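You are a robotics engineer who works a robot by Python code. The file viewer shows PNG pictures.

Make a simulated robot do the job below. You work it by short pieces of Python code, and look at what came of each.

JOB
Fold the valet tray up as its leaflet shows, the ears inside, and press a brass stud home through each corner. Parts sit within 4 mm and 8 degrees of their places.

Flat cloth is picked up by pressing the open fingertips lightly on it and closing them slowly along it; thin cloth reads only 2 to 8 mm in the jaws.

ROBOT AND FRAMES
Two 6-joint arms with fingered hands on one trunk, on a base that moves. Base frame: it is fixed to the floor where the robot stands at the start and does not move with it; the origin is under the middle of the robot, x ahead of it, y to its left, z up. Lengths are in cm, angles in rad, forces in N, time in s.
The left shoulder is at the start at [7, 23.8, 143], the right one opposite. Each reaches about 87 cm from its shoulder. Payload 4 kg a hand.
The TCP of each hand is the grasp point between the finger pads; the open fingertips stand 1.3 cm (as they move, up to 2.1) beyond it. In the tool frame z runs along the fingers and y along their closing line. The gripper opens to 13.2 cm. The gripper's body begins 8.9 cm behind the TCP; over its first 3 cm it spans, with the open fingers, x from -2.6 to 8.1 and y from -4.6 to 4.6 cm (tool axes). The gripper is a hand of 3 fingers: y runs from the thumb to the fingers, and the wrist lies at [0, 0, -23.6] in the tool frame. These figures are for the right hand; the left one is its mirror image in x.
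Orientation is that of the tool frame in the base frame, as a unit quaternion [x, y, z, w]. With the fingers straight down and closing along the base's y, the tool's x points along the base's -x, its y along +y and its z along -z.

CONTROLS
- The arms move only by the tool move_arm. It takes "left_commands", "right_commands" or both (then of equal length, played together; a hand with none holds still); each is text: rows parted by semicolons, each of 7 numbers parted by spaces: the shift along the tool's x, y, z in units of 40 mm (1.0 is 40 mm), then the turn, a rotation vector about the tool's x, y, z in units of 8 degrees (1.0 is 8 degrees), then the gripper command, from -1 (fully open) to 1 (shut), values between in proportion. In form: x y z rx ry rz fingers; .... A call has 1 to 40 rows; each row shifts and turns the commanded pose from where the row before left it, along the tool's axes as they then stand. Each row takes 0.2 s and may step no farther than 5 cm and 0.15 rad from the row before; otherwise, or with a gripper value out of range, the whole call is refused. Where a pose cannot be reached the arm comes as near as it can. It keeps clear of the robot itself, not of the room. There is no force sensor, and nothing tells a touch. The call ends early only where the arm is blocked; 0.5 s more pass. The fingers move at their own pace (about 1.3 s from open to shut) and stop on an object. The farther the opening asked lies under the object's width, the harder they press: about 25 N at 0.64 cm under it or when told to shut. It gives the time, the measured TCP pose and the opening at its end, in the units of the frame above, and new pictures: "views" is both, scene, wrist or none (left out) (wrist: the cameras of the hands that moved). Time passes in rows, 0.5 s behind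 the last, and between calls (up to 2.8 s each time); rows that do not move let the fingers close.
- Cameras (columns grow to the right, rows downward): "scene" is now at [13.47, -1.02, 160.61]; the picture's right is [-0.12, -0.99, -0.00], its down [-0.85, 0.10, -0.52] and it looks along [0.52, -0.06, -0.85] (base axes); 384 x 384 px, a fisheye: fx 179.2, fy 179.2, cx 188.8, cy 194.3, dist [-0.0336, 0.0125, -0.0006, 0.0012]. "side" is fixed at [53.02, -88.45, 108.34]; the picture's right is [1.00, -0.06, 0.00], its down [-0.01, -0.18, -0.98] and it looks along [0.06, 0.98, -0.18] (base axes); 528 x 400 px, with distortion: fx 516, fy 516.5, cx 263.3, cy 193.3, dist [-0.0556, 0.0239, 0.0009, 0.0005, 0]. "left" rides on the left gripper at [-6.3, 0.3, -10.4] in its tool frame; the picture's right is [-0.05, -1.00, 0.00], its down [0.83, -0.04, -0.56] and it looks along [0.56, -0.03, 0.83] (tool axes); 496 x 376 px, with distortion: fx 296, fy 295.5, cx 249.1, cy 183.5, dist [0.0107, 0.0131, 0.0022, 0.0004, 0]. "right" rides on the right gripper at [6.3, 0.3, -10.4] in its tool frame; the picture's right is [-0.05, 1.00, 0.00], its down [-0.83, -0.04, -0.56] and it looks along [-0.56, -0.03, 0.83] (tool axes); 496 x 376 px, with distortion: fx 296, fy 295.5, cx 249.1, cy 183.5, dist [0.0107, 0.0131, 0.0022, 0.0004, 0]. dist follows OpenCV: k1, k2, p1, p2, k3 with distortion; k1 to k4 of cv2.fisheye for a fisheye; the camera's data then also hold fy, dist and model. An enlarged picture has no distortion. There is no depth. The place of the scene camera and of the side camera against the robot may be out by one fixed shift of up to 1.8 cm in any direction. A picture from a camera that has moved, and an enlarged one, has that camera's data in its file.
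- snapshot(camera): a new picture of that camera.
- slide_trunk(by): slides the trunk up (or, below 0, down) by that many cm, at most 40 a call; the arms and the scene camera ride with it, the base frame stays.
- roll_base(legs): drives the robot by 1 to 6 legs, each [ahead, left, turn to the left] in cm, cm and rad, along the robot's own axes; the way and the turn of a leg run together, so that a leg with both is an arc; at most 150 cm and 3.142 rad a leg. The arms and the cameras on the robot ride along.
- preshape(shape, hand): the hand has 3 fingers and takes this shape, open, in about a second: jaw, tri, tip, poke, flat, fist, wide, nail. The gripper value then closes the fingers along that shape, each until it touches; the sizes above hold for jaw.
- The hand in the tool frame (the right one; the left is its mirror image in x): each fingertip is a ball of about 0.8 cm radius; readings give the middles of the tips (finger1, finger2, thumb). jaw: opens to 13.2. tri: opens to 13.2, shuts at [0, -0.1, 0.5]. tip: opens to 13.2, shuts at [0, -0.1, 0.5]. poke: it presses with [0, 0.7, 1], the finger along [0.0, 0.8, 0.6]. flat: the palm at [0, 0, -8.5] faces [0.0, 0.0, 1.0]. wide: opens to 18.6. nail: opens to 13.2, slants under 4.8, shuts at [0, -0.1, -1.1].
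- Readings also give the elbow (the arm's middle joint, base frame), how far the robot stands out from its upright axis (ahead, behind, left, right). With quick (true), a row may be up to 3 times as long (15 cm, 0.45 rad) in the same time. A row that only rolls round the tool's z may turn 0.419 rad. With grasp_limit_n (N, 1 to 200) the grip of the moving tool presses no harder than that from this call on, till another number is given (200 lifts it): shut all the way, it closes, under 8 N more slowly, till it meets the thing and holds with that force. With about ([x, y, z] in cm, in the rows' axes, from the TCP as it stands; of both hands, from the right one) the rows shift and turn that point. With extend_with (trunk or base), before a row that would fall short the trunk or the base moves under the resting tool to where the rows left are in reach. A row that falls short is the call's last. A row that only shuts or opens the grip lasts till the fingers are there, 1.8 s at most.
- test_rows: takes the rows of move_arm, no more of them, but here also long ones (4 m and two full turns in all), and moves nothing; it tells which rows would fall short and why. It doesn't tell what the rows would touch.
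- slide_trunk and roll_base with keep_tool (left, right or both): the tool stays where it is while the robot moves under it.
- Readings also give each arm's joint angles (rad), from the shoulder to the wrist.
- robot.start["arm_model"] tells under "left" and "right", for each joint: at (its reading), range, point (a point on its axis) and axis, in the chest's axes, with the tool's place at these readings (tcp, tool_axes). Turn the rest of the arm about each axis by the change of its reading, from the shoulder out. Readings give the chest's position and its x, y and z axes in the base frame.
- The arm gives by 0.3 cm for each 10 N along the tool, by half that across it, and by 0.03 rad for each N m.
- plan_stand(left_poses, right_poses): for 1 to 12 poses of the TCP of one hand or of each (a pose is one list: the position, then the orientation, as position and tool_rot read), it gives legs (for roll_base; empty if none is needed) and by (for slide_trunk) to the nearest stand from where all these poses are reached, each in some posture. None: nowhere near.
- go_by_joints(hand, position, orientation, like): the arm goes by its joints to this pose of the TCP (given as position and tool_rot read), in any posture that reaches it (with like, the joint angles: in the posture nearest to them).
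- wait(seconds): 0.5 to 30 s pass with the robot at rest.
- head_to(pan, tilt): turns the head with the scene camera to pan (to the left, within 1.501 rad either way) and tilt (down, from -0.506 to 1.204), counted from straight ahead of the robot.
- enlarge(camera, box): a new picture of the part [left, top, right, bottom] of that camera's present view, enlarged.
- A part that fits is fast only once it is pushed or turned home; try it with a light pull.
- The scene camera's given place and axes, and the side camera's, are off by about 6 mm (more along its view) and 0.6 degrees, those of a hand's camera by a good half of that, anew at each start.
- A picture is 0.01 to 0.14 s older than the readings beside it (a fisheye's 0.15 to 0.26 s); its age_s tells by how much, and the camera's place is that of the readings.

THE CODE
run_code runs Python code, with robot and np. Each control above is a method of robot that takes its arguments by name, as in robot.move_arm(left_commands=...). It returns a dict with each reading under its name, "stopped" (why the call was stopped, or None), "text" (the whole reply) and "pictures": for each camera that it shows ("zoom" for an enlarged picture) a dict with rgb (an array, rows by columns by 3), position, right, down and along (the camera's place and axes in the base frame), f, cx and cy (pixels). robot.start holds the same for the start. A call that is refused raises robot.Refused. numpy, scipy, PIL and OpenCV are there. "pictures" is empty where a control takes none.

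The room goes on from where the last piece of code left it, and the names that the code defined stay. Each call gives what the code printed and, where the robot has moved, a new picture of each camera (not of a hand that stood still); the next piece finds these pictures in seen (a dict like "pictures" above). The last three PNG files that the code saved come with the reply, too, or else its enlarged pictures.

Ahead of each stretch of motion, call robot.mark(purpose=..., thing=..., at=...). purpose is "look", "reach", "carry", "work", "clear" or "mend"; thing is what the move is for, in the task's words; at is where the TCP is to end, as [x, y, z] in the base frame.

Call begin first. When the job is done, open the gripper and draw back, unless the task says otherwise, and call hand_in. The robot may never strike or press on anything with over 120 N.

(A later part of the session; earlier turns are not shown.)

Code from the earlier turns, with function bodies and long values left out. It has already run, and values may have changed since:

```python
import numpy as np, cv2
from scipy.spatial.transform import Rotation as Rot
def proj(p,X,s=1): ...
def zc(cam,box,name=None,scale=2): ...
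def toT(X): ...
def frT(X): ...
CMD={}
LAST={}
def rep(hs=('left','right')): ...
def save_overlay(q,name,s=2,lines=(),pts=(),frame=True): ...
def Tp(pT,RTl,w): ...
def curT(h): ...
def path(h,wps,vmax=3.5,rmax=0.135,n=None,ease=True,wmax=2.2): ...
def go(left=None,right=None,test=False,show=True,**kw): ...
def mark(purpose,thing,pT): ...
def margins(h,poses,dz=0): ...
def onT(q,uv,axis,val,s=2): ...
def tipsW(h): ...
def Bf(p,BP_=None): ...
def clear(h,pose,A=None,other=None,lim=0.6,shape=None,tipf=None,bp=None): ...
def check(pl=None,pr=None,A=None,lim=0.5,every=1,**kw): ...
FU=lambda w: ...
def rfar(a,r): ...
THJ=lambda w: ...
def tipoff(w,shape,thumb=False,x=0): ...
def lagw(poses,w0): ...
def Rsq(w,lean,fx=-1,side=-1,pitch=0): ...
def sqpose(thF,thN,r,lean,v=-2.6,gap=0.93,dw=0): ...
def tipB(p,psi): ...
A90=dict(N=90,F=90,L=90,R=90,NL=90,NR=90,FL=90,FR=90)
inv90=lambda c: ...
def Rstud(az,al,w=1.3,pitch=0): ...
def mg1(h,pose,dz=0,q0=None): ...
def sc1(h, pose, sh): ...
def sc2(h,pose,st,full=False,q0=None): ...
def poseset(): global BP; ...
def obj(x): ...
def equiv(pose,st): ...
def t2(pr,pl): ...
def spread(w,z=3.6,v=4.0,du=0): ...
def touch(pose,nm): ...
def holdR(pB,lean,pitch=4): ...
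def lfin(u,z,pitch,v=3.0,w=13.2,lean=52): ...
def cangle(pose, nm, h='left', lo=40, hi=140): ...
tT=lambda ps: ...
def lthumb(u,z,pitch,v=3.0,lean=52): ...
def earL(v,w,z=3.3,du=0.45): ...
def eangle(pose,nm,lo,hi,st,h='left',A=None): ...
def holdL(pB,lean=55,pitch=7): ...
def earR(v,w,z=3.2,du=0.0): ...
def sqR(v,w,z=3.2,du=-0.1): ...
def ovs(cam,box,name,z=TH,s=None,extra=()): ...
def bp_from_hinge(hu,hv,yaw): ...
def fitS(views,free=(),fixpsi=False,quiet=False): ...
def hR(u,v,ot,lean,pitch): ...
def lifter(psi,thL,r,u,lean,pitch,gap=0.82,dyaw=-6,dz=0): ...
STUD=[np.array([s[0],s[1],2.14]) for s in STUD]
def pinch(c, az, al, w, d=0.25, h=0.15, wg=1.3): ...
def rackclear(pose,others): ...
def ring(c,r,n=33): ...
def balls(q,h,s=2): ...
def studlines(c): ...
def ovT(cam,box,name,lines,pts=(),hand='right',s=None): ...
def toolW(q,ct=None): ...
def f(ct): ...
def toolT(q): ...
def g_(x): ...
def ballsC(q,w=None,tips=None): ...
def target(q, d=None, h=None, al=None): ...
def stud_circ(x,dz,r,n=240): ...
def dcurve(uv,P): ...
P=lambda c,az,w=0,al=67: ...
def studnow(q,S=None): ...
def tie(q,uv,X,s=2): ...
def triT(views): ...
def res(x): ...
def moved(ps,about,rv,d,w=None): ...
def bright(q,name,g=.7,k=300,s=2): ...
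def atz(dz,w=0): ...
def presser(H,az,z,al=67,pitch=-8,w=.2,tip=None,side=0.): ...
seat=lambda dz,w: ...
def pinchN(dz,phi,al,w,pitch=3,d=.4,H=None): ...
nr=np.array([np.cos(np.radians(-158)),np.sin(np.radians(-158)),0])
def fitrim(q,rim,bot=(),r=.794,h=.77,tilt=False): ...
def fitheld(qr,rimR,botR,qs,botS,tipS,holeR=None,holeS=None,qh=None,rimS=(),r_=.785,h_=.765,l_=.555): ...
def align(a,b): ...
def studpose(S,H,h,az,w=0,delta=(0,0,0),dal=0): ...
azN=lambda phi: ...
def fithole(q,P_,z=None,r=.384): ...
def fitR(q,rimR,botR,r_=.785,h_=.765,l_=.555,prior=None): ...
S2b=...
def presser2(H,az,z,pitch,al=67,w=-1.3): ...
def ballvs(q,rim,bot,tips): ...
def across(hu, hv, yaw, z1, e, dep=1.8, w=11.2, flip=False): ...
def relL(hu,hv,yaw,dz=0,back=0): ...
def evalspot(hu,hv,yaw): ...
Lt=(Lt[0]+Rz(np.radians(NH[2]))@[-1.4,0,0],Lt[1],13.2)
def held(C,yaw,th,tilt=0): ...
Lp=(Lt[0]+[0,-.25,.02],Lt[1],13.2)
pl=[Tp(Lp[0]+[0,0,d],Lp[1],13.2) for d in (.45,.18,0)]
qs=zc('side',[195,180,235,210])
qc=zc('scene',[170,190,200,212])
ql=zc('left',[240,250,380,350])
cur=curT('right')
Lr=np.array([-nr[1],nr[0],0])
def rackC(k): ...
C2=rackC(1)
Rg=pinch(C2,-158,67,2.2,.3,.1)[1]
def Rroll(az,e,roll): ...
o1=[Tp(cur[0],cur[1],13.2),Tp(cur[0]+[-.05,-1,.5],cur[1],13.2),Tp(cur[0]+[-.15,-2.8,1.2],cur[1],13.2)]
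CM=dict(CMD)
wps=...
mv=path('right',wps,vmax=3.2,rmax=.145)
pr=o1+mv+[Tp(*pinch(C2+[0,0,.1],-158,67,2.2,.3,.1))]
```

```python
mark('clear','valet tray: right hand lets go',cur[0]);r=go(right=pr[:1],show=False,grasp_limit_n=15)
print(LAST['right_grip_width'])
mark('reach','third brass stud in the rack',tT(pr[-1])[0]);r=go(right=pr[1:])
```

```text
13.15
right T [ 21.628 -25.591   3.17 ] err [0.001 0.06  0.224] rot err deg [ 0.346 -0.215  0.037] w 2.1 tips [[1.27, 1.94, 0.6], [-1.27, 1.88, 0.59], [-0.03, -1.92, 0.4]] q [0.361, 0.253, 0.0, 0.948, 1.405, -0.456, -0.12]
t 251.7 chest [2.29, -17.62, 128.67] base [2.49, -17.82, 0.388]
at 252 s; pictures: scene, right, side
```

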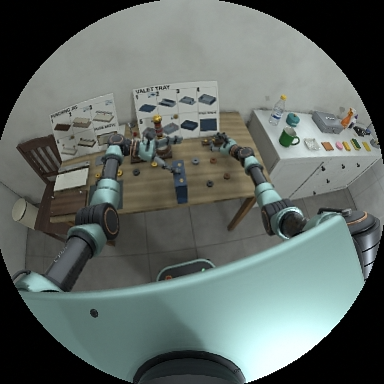

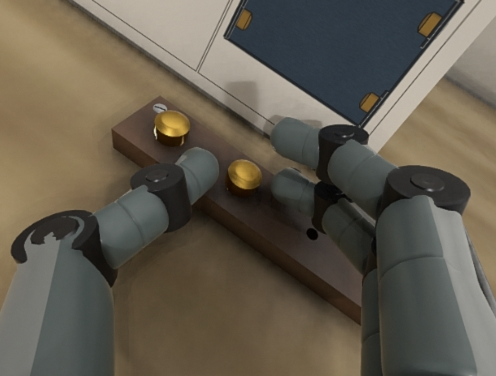

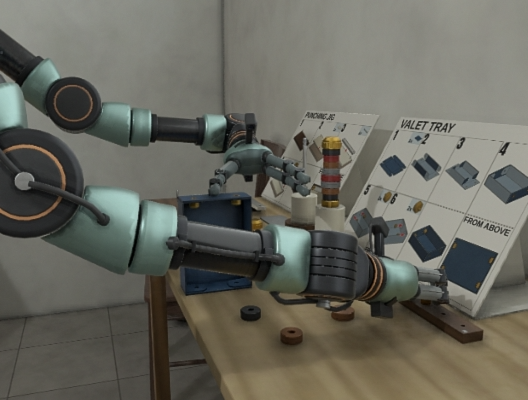

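```python
qr=zc('right',[190,130,290,230]);c,Q=target(qr);save_overlay(qr,'a.png',2,studlines(c));print(c,toolT(qr)[0],curT('right')[0])
qs=zc('side',[175,250,260,305]);bright(qs,'b.png')
qs2=ovs('side',[165,180,275,305],'c.png')
```

```text
[ 22.438 -25.341   2.282] [ 21.887 -25.356   3.085] [ 21.627 -25.651   2.946]
at 252 s; pictures: a.png, b.png, c.png
```

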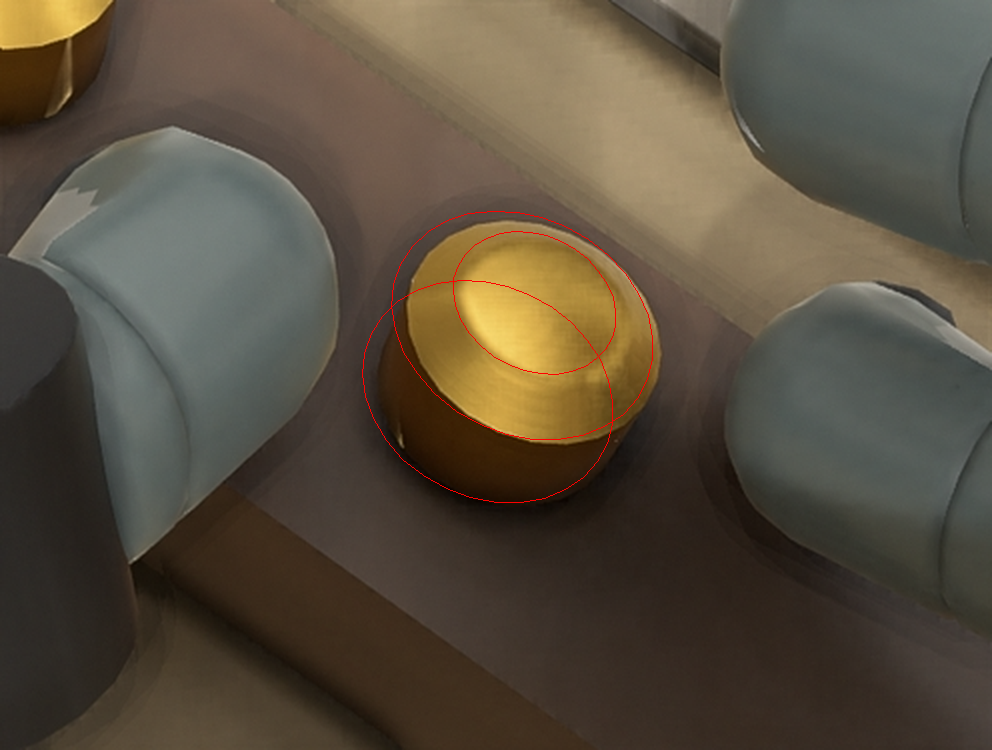

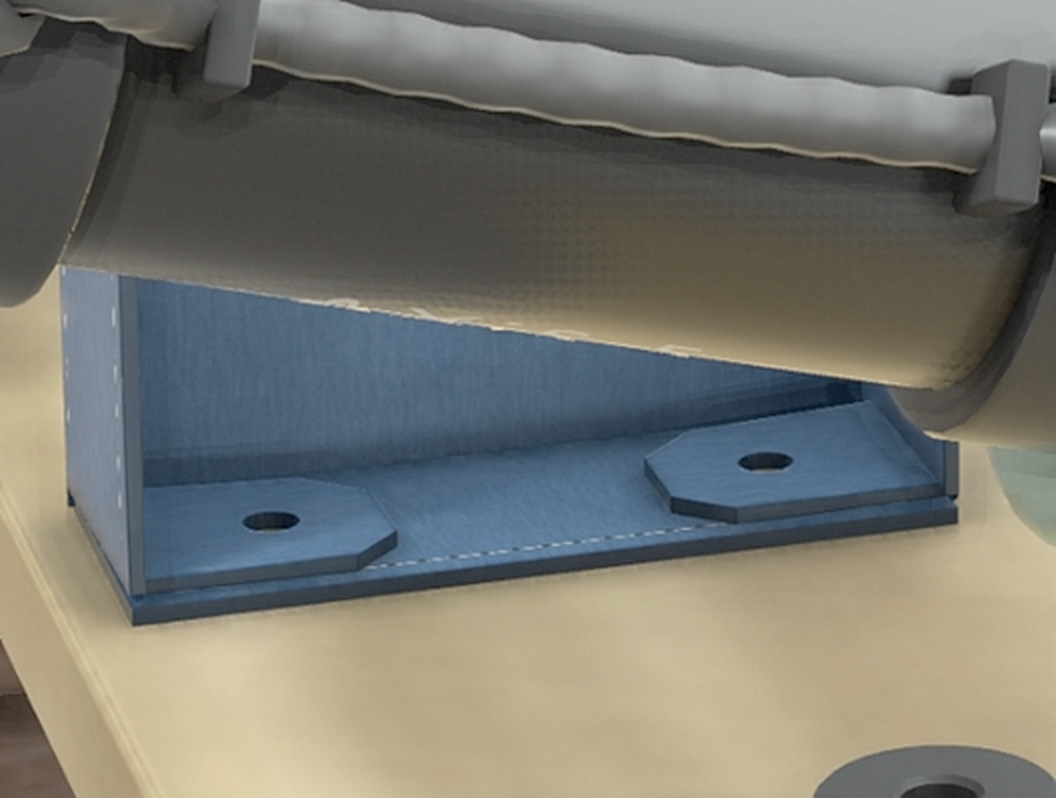

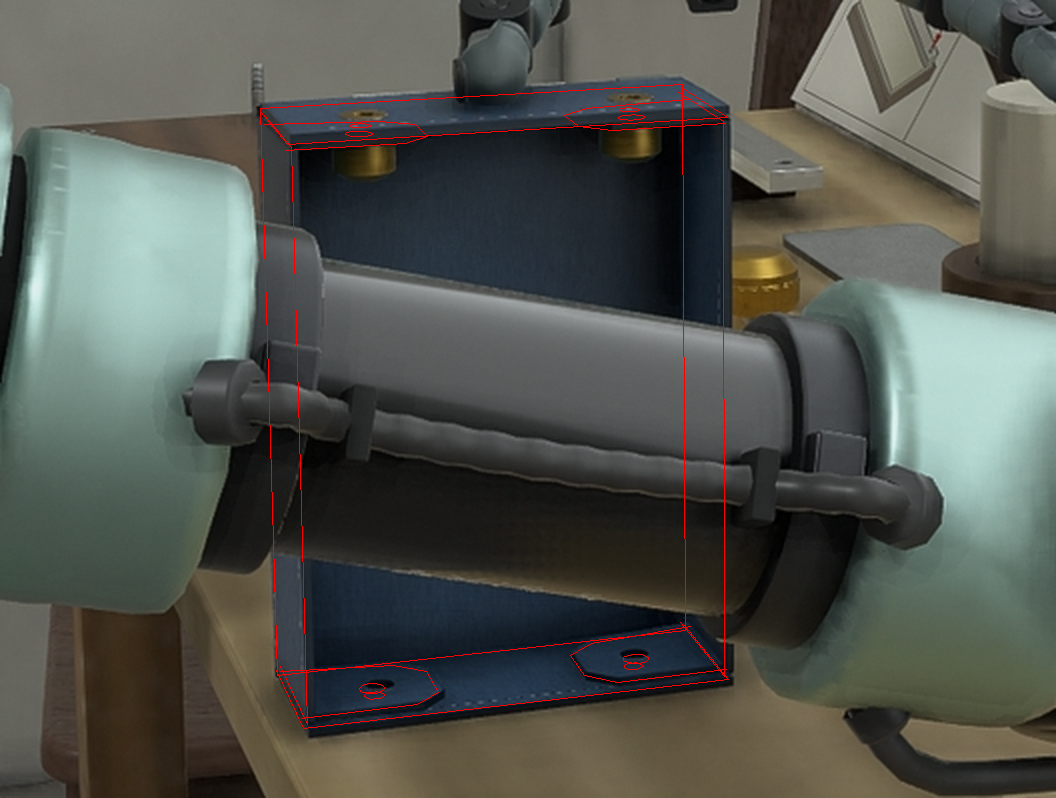

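```python
BP=bp_from_hinge(-3.05,-2.85,-3.);yawd=-3.
HF=Bf([3.41,-10.03,.42]);HN=Bf([-3.41,-10.03,.42]);DL=np.array([-.13,-.05,.1])
cur=curT('right');g=cur[0]+[0,0,-.12]+.04*Lr
hv=studpose(S2b,HF+[-.1,0,0],1.8,yawd-90-43,delta=DL)
lift=[Tp(g+[0,0,d],cur[1],0) for d in (.4,1.1,1.9)]
CM=dict(CMD);CMD['right']=list(lift[-1])
wps=[studpose(S2b,[20,-24.5,0],4.0,-156),studpose(S2b,[8,-19,0],4.4,-143),studpose(S2b,HF+[-.6,-7,0],2.7,-136,delta=DL),studpose(S2b,HF+[-.7,-2,0],1.9,-136,delta=DL),hv]
mv=path('right',wps,vmax=3.0);CMD['right']=CM['right']
check(None,[(p[0],p[1],.6) for p in lift+mv],A90,tipf=inv90,lim=.7)
for ps in mv[:3]: print(rackclear((ps[0],ps[1],.6),[0]))
mark('reach','third brass stud in the rack',g)
r=go(right=[Tp(g,cur[1],2.2),Tp(g,cur[1],0)],grasp_limit_n=7)
tp=np.array(LAST['right_fingertips']);gap=tp[1,1]-tp[2,1];print('gap',gap)
qr=zc('right',[190,130,290,230],'a.png')
```

```text
15 right {'wallN': (0.45, 'th prox')}
16 right {'base': (0.69, 'th nail'), 'wallF': (0.61, 'f- nail'), 'wallN': (0.23, 'th prox')}
R {'err': np.float64(0.0), 'j2': np.float64(0.105), 'lim': [0.88, 0.36, 0.77, 1.47, 1.29, 2.89], 'step': np.float64(0.13), 'qend': [-0.24, -0.04, 1.7, 1.04, -0.71, -0.11]}
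{'rack': (2.0, 'f- nail')}
{'rack': (2.64, 'f- nail')}
{'rack': (4.17, 'f- nail')}
right T [ 21.762 -25.664   2.91 ] err [0.12  0.024 0.084] rot err deg [ 0.003 -0.209  0.134] w 0.49 tips [[1.15, 0.71, 0.36], [-1.24, 1.23, 0.61], [-0.01, -1.21, 0.41]] q [0.365, 0.251, 0.0, 0.941, 1.414, -0.452, -0.136]
t 253.0 chest [2.33, -17.62, 128.66] base [2.49, -17.82, 0.388]
gap 2.44
at 253 s; pictures: scene, right, side, a.png
```

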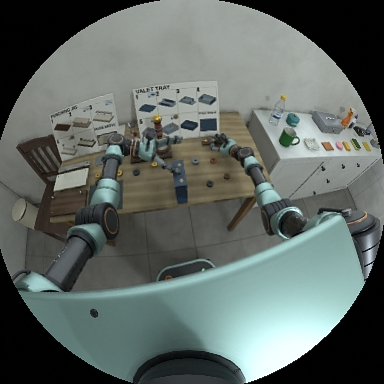

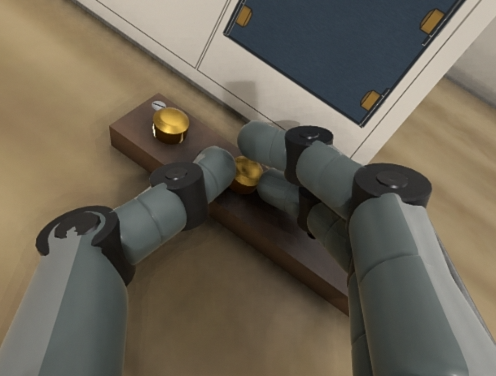

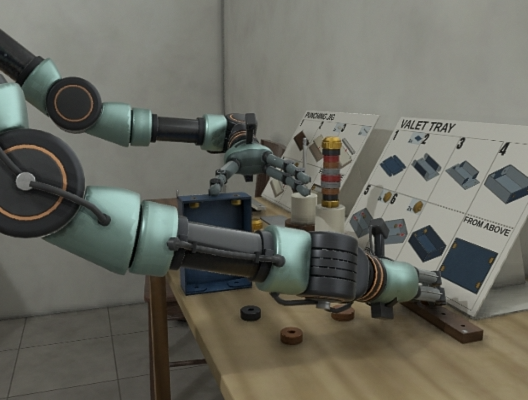

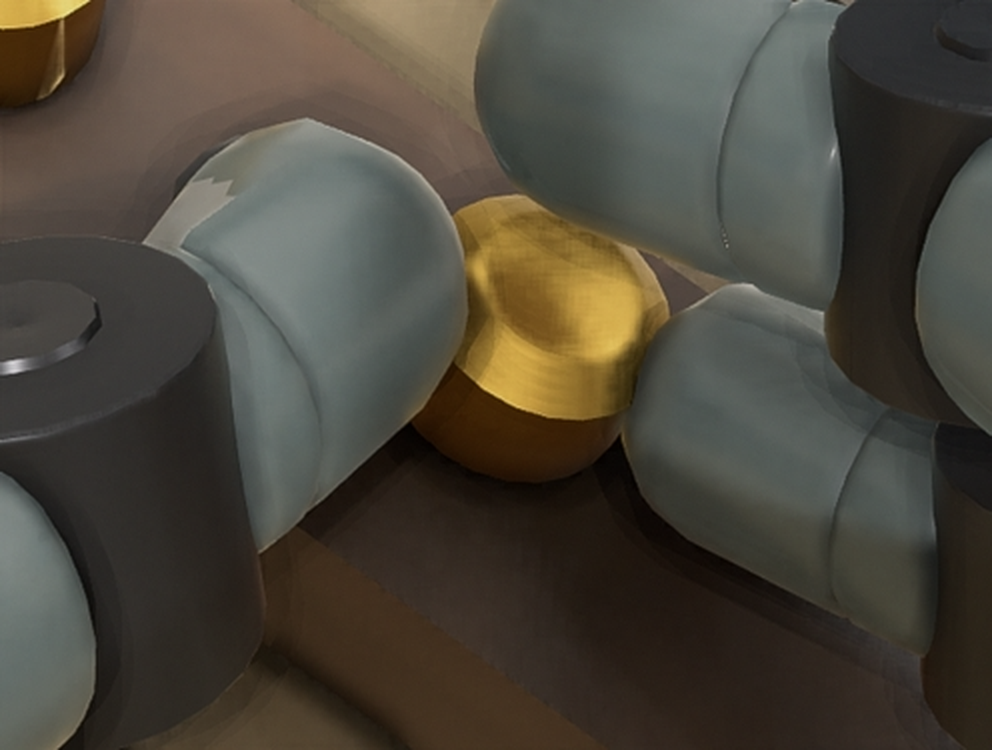

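```python
hv=studpose(S2b,HF+[-.1,0,0],1.8,yawd-90-41.5,delta=DL)
CM=dict(CMD);CMD['right']=list(lift[-1]);wps[-1]=hv;wps[-2]=studpose(S2b,HF+[-.7,-2,0],1.9,-135,delta=DL);mv=path('right',wps,vmax=3.0);CMD['right']=CM['right']
check(None,[(p[0],p[1],.6) for p in lift+mv],A90,tipf=inv90,lim=.7)
mark('carry','third brass stud to the far lower corner',hv[0])
r=go(right=lift+mv)
```

```text
15 right {'wallN': (0.56, 'th prox')}
16 right {'wallF': (0.58, 'f- nail'), 'wallN': (0.37, 'th prox')}
R {'err': np.float64(0.0), 'j2': np.float64(0.12), 'lim': [0.88, 0.37, 0.77, 1.47, 1.27, 2.88], 'step': np.float64(0.13), 'qend': [-0.22, -0.03, 1.7, 1.06, -0.73, -0.12]}
right T [-0.645 -5.787  3.68 ] err [ 0.036 -0.031 -0.061] rot err deg [ 0.14  -0.201  0.262] w 0.43 tips [[1.15, 0.71, 0.36], [-1.21, 1.23, 0.62], [-0.01, -1.21, 0.41]] q [-0.23, -0.03, 0.0, 1.7, 1.073, -0.735, -0.133]
t 256.9 chest [2.31, -17.61, 128.66] base [2.49, -17.82, 0.388]
at 257 s; pictures: scene, right, side
```

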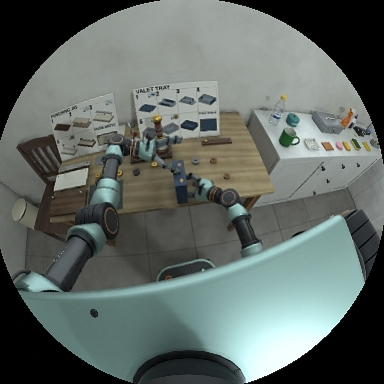

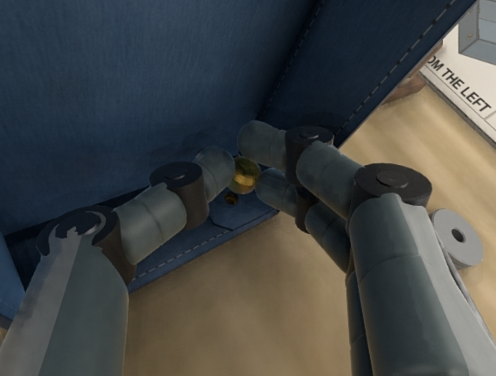

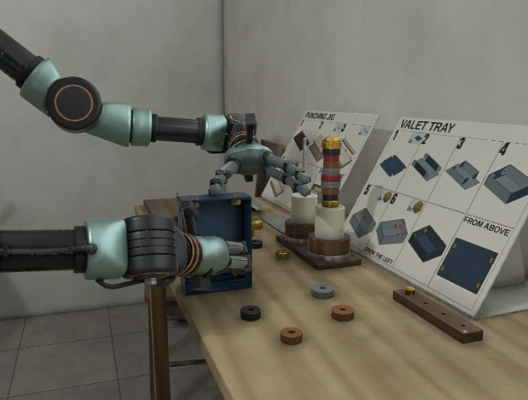

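```python
qr=zc('right',[212,156,268,200]);bright(qr,'a.png',.8,280)
qh=zc('right',[216,188,248,216]);bright(qh,'b.png',.8,280)
qs=zc('side',[222,264,252,292]);bright(qs,'c.png')
print(studnow(qr,S2b),toolT(qr)[0],curT('right')[0])
```

```text
(array([ 0.002, -5.474,  3.102]), array([-0.003, -0.005,  1.   ]), array([ 0.005, -5.467,  1.782])) [-0.673 -5.631  3.76 ] [-0.681 -5.757  3.741]
at 257 s; pictures: a.png, b.png, c.png
```

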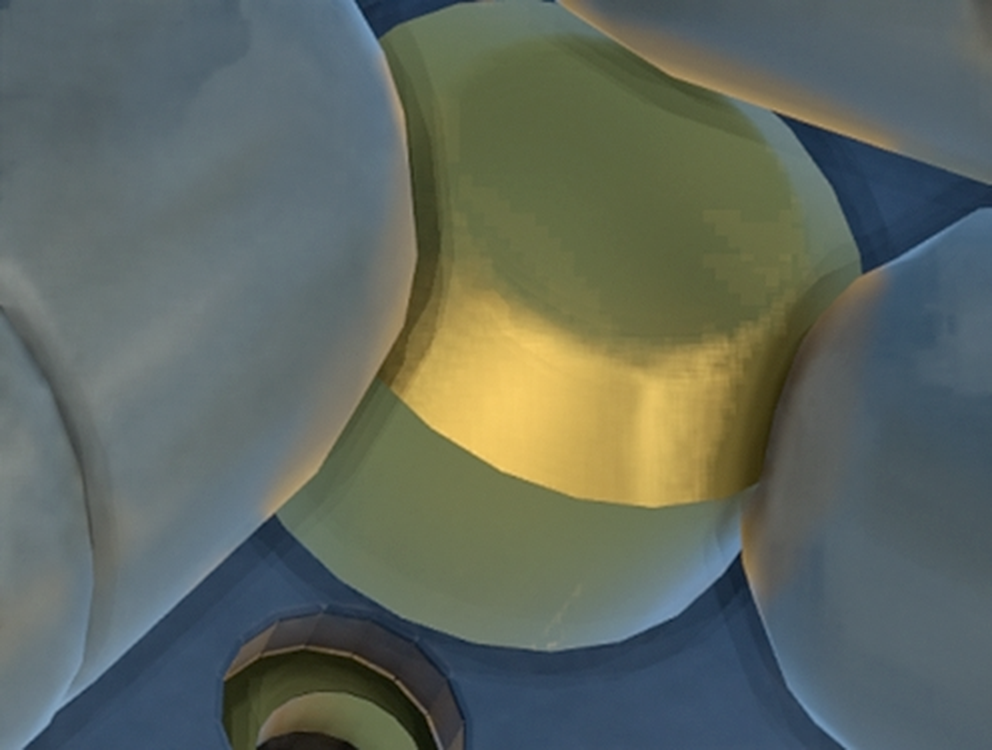

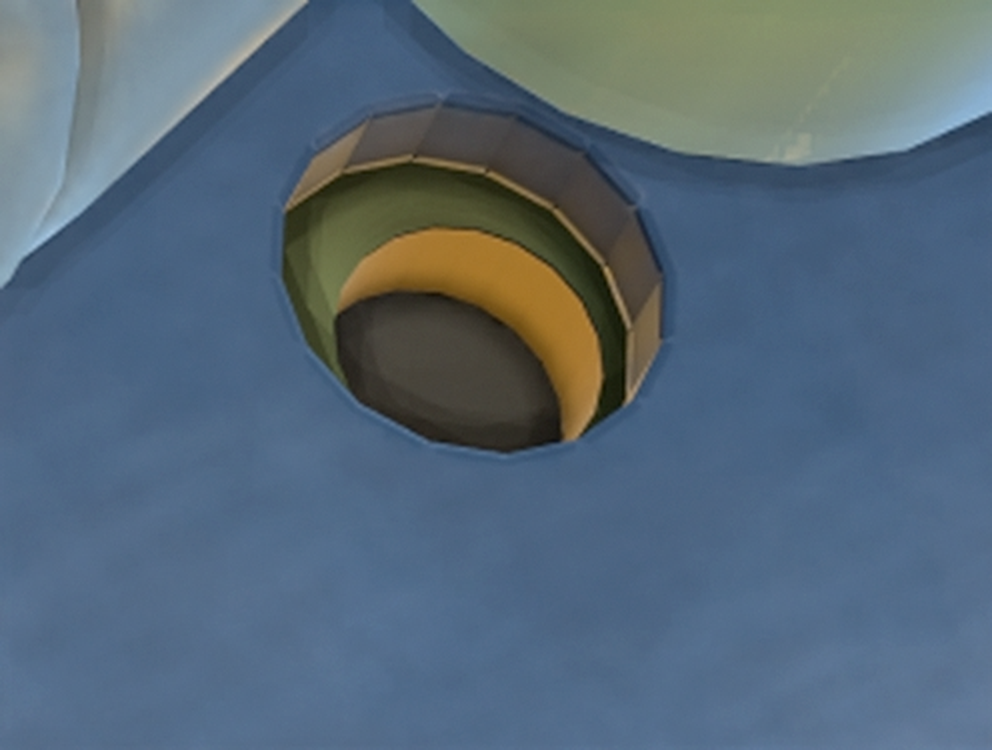

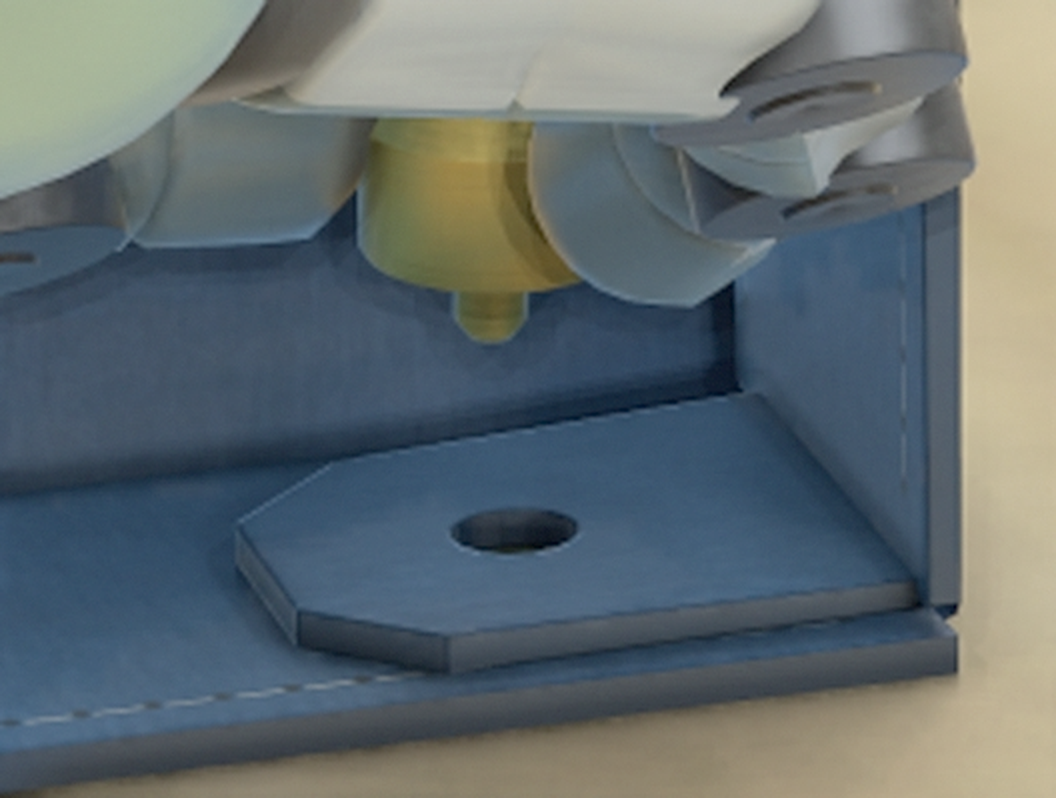

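```python
holeP=[(281,277),(284,209),(315,152),(370,116),(443,101),(517,117),(584,153),(635,208),(661,275),(663,342),(631,403),(578,441),(508,453),(430,441),(360,405),(308,345)]
H,res=fithole(qh,holeP);print(H,res)
S3,x,tip=fitR(qr,[(380,379),(432,427),(503,471),(578,497),(655,507),(728,498),(757,486),(862,274),(858,250),(833,183),(790,124),(775,110),(555,2),(460,5),(400,24),(382,37)],[(277,513),(300,540),(337,577),(402,617),(476,643),(552,651),(622,641),(680,613),(727,572)])
G=onT(qh,(472,340),2,H[2]-.3);print('D hole',H-tip,'D grommet',G-tip,'G-H',G-H)
sh=tie(qs,(490,337),tip);print('side check',triT([(qh,proj(qh,frT(H),2),0),(qs,(515,531),sh)])[0]-tip)
save_overlay(qh,'b.png',2,[ring(H,.384),ring(H-[0,0,.24],.384),ring(G,.255),ring(G-[0,0,.26],.255)])
```

```text
[-0.035 -5.469  0.577] [ 0.2  0.4  0.6 -0.2  0.1 -0.8 -0.3  0.  -0.3  0.7  0.6  0.3 -0.8 -0.7  0.1 -0.3]
rim [-0.073 -5.383  3.083] tilt rv [0.816 0.937] tip [-0.095 -5.364  1.764] res [ 0.1 -0.2 -0.1 -0.3  0.2  0.9  0.3 -1.6 -0.9  0.6  0.5 -0.1 -0.5 -0.1  1.2  0.3 -0.9 -0.8  0.5  0.2 -0.1 -0.2  0.2 -0.1  1.3]
D hole [ 0.06  -0.104 -1.186] D grommet [ 0.151 -0.125 -1.486] G-H [ 0.091 -0.021 -0.3  ]
side check [ 0.087 -0.105 -1.179]
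at 257 s; pictures: b.png
```

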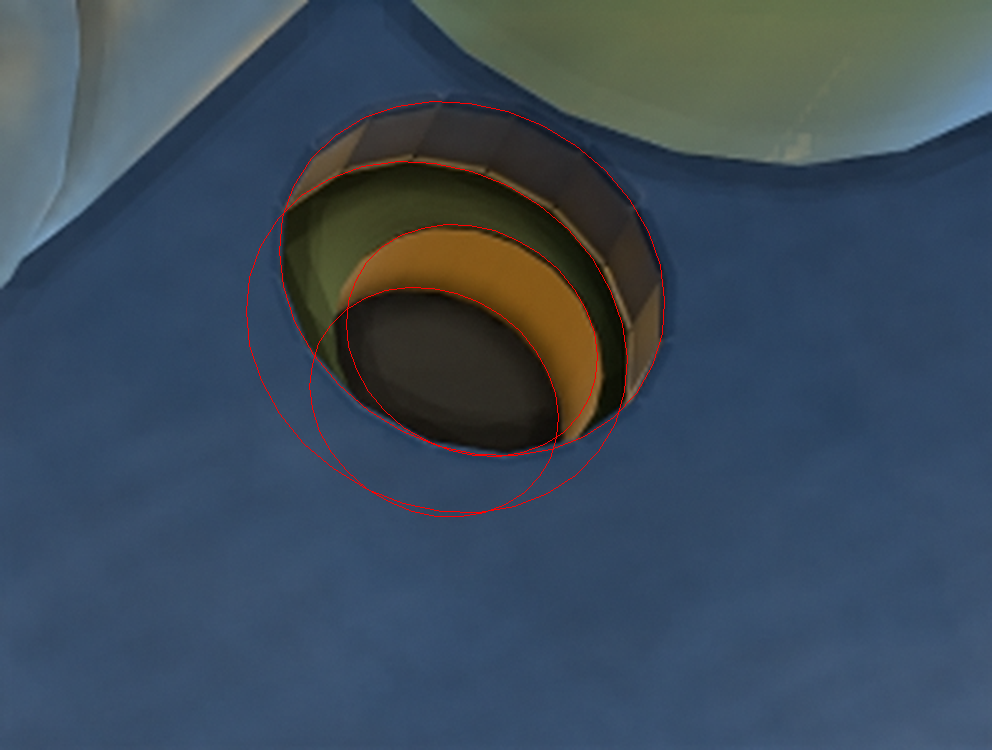

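```python
cur=curT('right');tipc=cur[0]+cur[1]@(S3['c']-1.32*S3['ax'])
steps=[(.3,.7),(.7,1),(1.05,1),(1.35,1),(1.62,1),(1.82,1)]
pr=[Tp(*moved(cur,tipc,[-.8*f,-.9*f,0],[.155*f,-.125*f,-d])) for d,f in steps]
print(margins('right',pr),clear('right',(pr[-1][0],pr[-1][1],.6),A90,CMD['left'],.5,tipf=inv90))
mark('work','third brass stud into the far lower hole',tT(pr[-1])[0])
r=go(right=pr)
```

```text
{'err': np.float64(0.0), 'j2': np.float64(0.12), 'lim': [0.93, 0.37, 0.83, 1.74, 1.28, 2.78], 'step': np.float64(0.02), 'qend': [-0.21, -0.03, 1.63, 1.12, -0.7, -0.22]} {'table': [(0.36, 'th nail'), (0.37, 'f- nail'), (0.37, 'f- tip')], 'wallF': [(0.44, 'f- nail')], 'earFR': [(-0.04, 'f- nail'), (-0.04, 'f- tip'), (0.01, 'th nail')], 'endR': [(0.15, 'th nail'), (0.16, 'f- nail'), (0.16, 'f- tip')], 'earNR': [(0.01, 'th pip'), (0.23, 'th prox'), (0.31, 'th mid')]}
right T [-0.543 -5.861  2.04 ] err [ 0.015 -0.008  0.125] rot err deg [0.3   0.211 0.413] w 0.37 tips [[1.15, 0.71, 0.36], [-1.21, 1.23, 0.62], [-0.01, -1.21, 0.41]] q [-0.213, -0.026, 0.0, 1.63, 1.127, -0.705, -0.218]
t 258.5 chest [2.15, -17.69, 128.79] base [2.49, -17.82, 0.388]
at 258 s; pictures: scene, right, side
```

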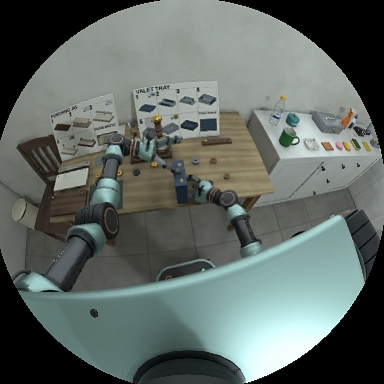

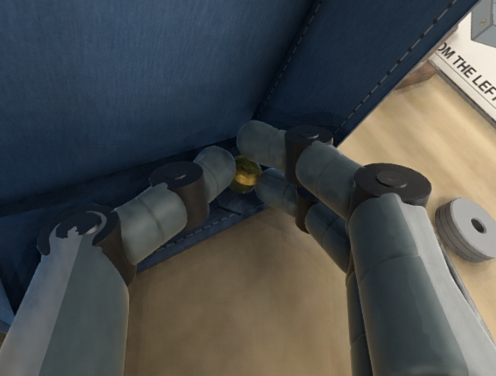

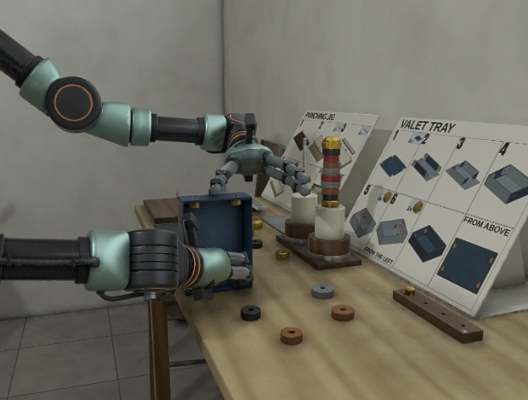

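```python
qrw=zc('right',[190,130,290,230]);bright(qrw,'a.png',.8,280)
qs=zc('side',[222,264,252,292]);bright(qs,'c.png')
```

```text
at 259 s; pictures: a.png, c.png
```

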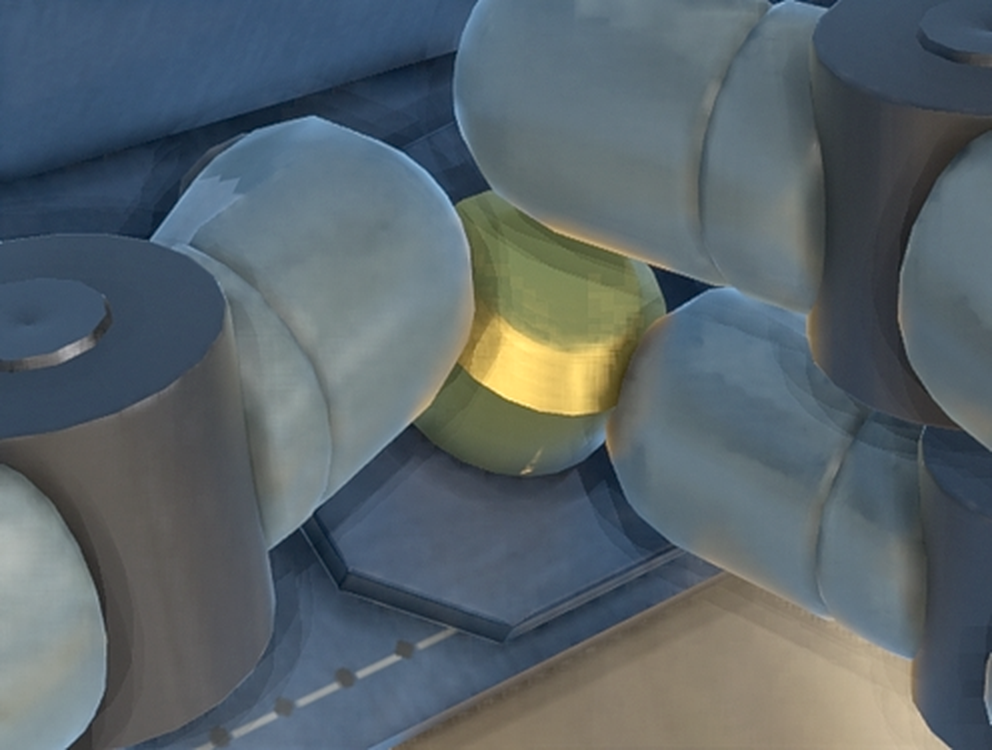

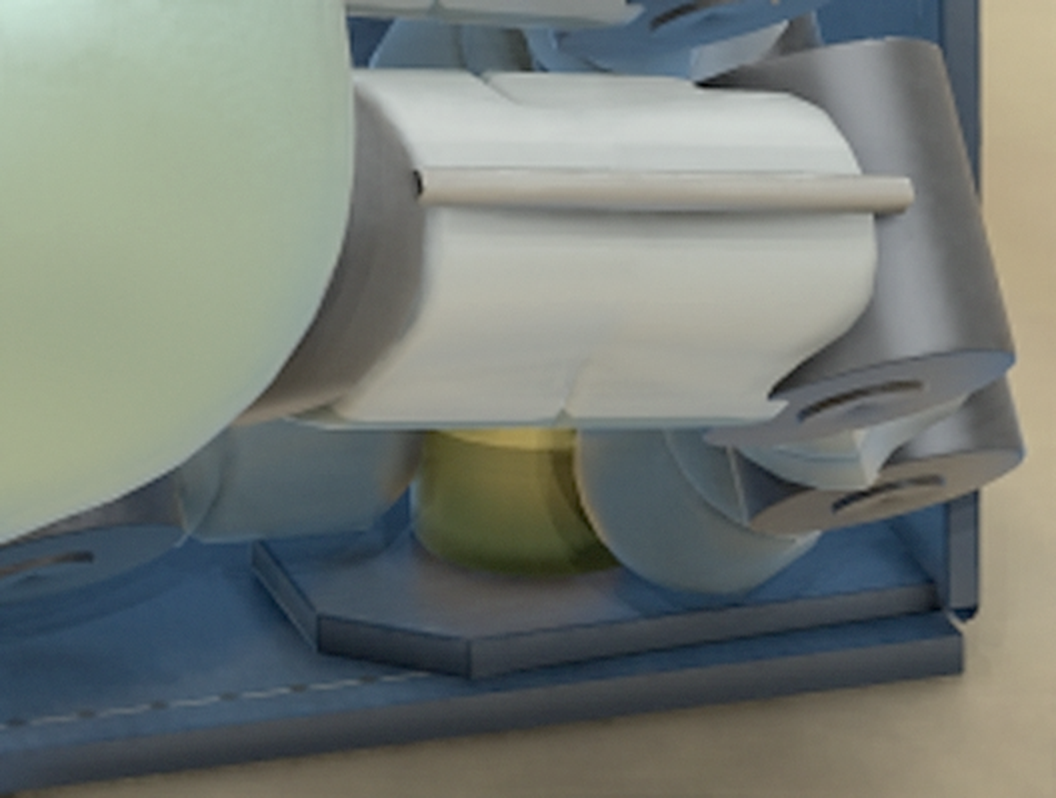

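```python
cur=curT('right');AX=cur[0]+cur[1]@S3['c'];print(AX,HF)
a_=np.radians(yawd-90-41.5);nn=np.array([np.cos(a_),np.sin(a_),0]);LL=np.array([-np.sin(a_),np.cos(a_),0])
op=[Tp(cur[0]-.08*LL+.05*nn+[0,0,.1],cur[1],1.25),Tp(cur[0]-.12*LL+.2*nn+[0,0,.25],cur[1],1.25),Tp(*moved(cur,AX,[0,0,1],-.15*LL+.4*nn+[0,0,.8],1.25)),Tp(*moved(cur,AX,[0,0,2],-.15*LL+.45*nn+[0,0,1.4],1.25))]
HFc=np.array([AX[0]+.03,AX[1],.42])
hv=presser2(HFc,yawd-90-36.5,2.72,-4,w=0)
CM=dict(CMD);CMD['right']=list(op[-1]);mv=path('right',[hv],n=3);CMD['right']=CM['right'];mv=[(p[0],p[1],0) for p in mv]
check(None,op+[(p[0],p[1],w) for p,w in zip(mv,(-.3,-.8,-1.1))],A90,tipf=inv90,lim=.3)
mark('reach','third brass stud head, to press it home',hv[0])
r=go(right=op+[(op[-1][0],op[-1][1],0)]+mv,grasp_limit_n=12)
```

```text
[ 0.052 -5.621  1.242] [ 0.223 -5.555  0.42 ]
0 right {'wallF': (0.28, 'f- nail'), 'earFR': (-0.02, 'th nail'), 'wallN': (0.3, 'th prox'), 'endR': (0.12, 'th nail'), 'earNR': (0.05, 'th pip')}
1 right {'earFR': (0.13, 'th nail'), 'wallN': (0.24, 'th prox'), 'endR': (0.27, 'th nail'), 'earNR': (0.2, 'th pip')}
2 right {'wallN': (0.17, 'th prox')}
3 right {'wallN': (0.21, 'th prox')}
6 right {'base': (0.22, 'f+ nail')}
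R {'err': np.float64(0.0), 'j2': np.float64(0.12), 'lim': [0.93, 0.37, 0.84, 1.73, 1.15, 2.78], 'step': np.float64(0.04), 'qend': [-0.14, 0.02, 1.63, 1.13, -0.86, -0.06]}
right T [-0.173 -5.149  3.87 ] err [0.072 0.062 0.011] rot err deg [ 0.057 -0.026  0.319] w 0.02 tips [[1.23, 0.38, 0.39], [-1.19, 0.38, 0.41], [-0.02, -0.15, 0.18]] q [-0.152, 0.017, 0.0, 1.644, 1.127, -0.859, -0.061]
t 261.4 chest [2.23, -17.52, 128.63] base [2.49, -17.82, 0.388]
at 261 s; pictures: scene, right, side
```

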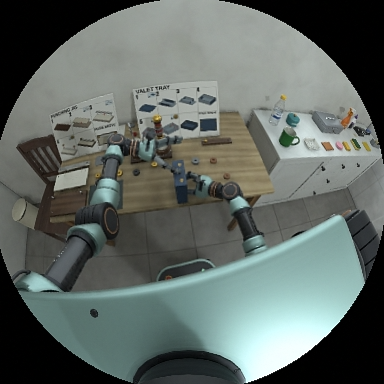

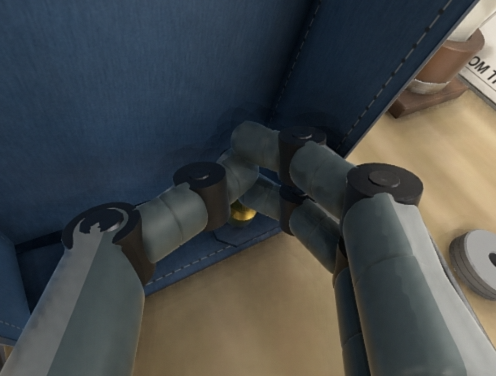

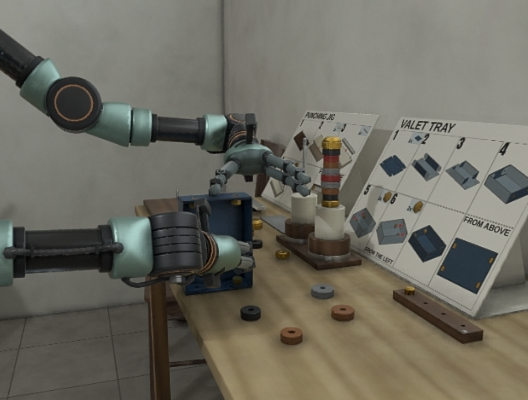

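```python
qrw2=zc('right',[195,140,295,240]);bright(qrw2,'a.png',.8,280)
qs=zc('side',[222,264,252,292]);bright(qs,'c.png')
print(toT(tipsW('right'))-HFc,toolT(qrw2)[0],curT('right')[0])
```

```text
[[ 0.256  1.161  4.485]
 [ 0.31   0.017  2.353]
 [-0.278  0.666  3.32 ]] [-0.073 -4.947  3.788] [-0.245 -5.212  3.859]
at 261 s; pictures: a.png, c.png
```

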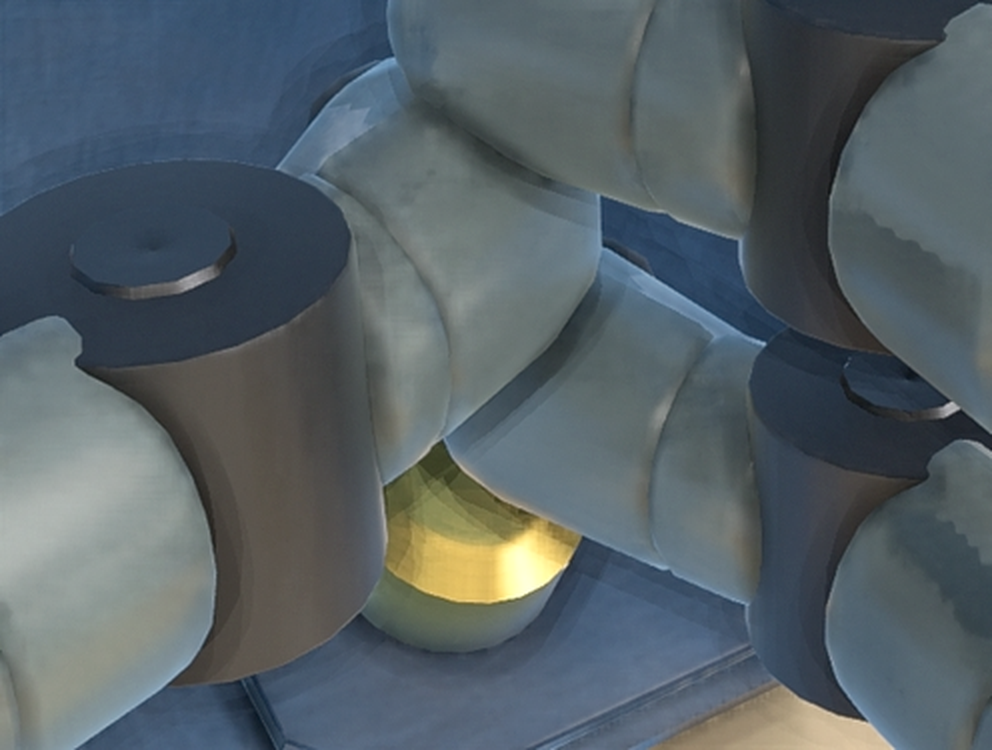

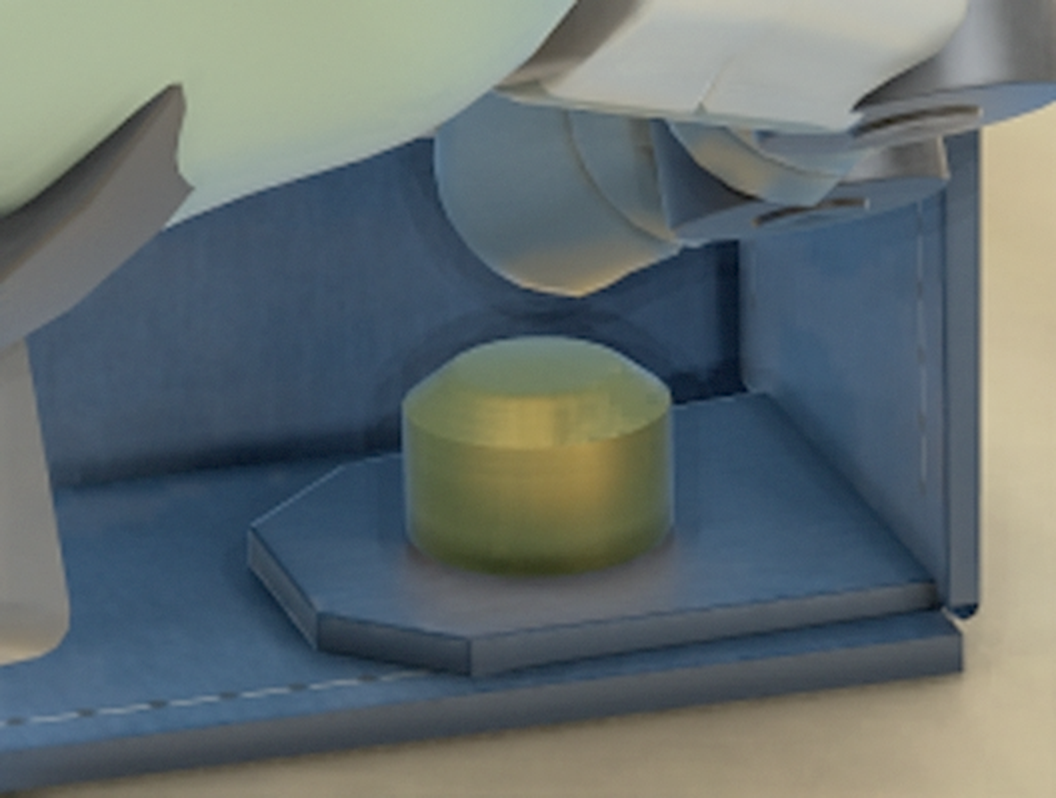

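```python
cur=curT('right')
pr=[Tp(cur[0]+[-.16,0,-d],cur[1],0) for d in (.25,.55,.8,1.02,1.2)]
mark('work','third brass stud: press it home',tT(pr[-1])[0])
r=go(right=pr)
```

```text
right T [-0.179 -5.2    3.28 ] err [0.227 0.012 0.621] rot err deg [ 0.412 -0.56   0.174] w 0.02 tips [[1.23, 0.38, 0.39], [-1.19, 0.38, 0.41], [-0.02, -0.15, 0.18]] q [-0.148, 0.016, 0.0, 1.613, 1.162, -0.843, -0.106]
t 262.6 chest [2.14, -17.66, 128.76] base [2.49, -17.82, 0.388]
at 263 s; pictures: scene, right, side
```

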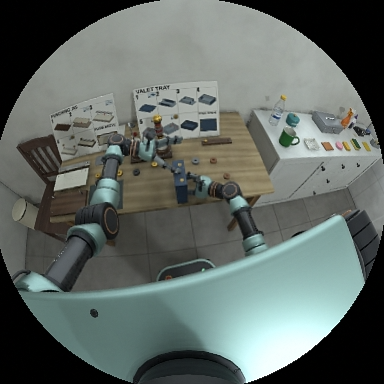

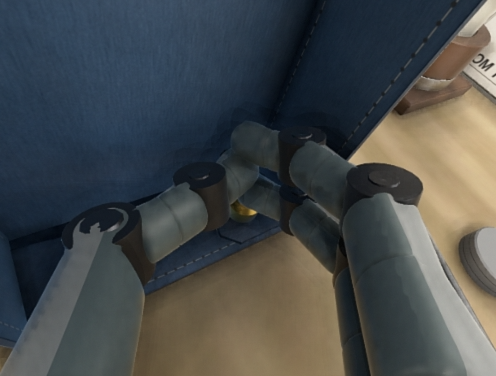

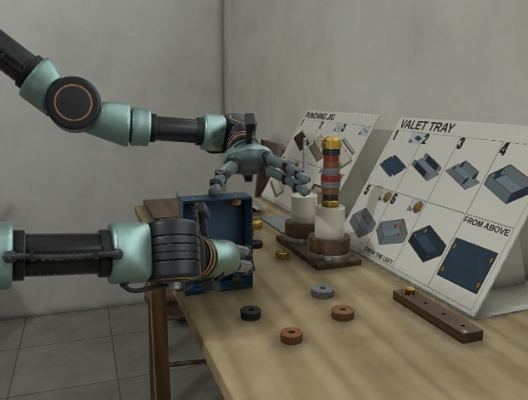

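```python
qs=zc('side',[222,264,252,292]);bright(qs,'c.png')
print(toT(tipsW('right'))-HFc)
```

```text
[[ 0.243  1.103  3.904]
 [ 0.313 -0.028  1.766]
 [-0.282  0.617  2.731]]
at 263 s; pictures: c.png
```

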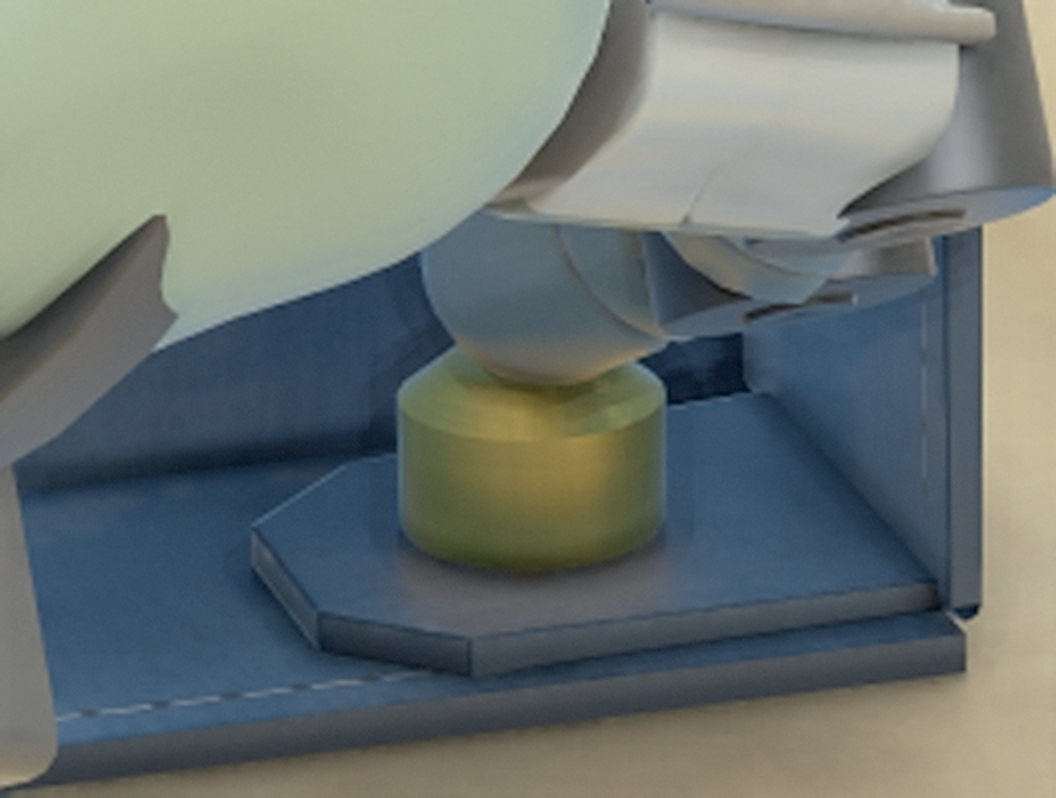

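```python
cur=curT('right')
p1=[Tp(cur[0]+[0.05,0,.55],cur[1],0),Tp(cur[0]+[0.1,0,1.15],cur[1],0)]
CM=dict(CMD);CMD['right']=list(p1[-1]);mv=path('right',[tT(op[3])],n=3);CMD['right']=CM['right']
mv=[(p[0],p[1],w) for p,w in zip(mv,(0,0,1.25))]
g=tT(op[0]);g=(g[0]-.1*nn,g[1],1.25)
mark('reach','third brass stud, to try it',g[0])
r=go(right=p1+mv+[op[3],op[2],op[1],Tp(*g)],show=False)
mark('work','third brass stud: try it with a light pull',g[0]+[0,0,.3])
r=go(right=[Tp(g[0],g[1],0)],grasp_limit_n=5,show=False)
qa=zc('side',[222,264,252,292]);bright(qa,'a.png')
r=go(right=[Tp(g[0]+[0,0,d],g[1],0) for d in (.15,.3)])
```

```text
right T [-0.605 -5.727  2.4  ] err [-0.026  0.036  0.085] rot err deg [0.235 0.043 0.203] w 0.58 tips [[1.19, 0.54, 0.32], [-1.21, 1.01, 0.54], [-0.02, -0.91, 0.22]] q [-0.222, -0.033, 0.0, 1.649, 1.108, -0.707, -0.202]
t 267.9 chest [2.26, -17.65, 128.77] base [2.49, -17.83, 0.388]
at 268 s; pictures: scene, right, side, a.png
```

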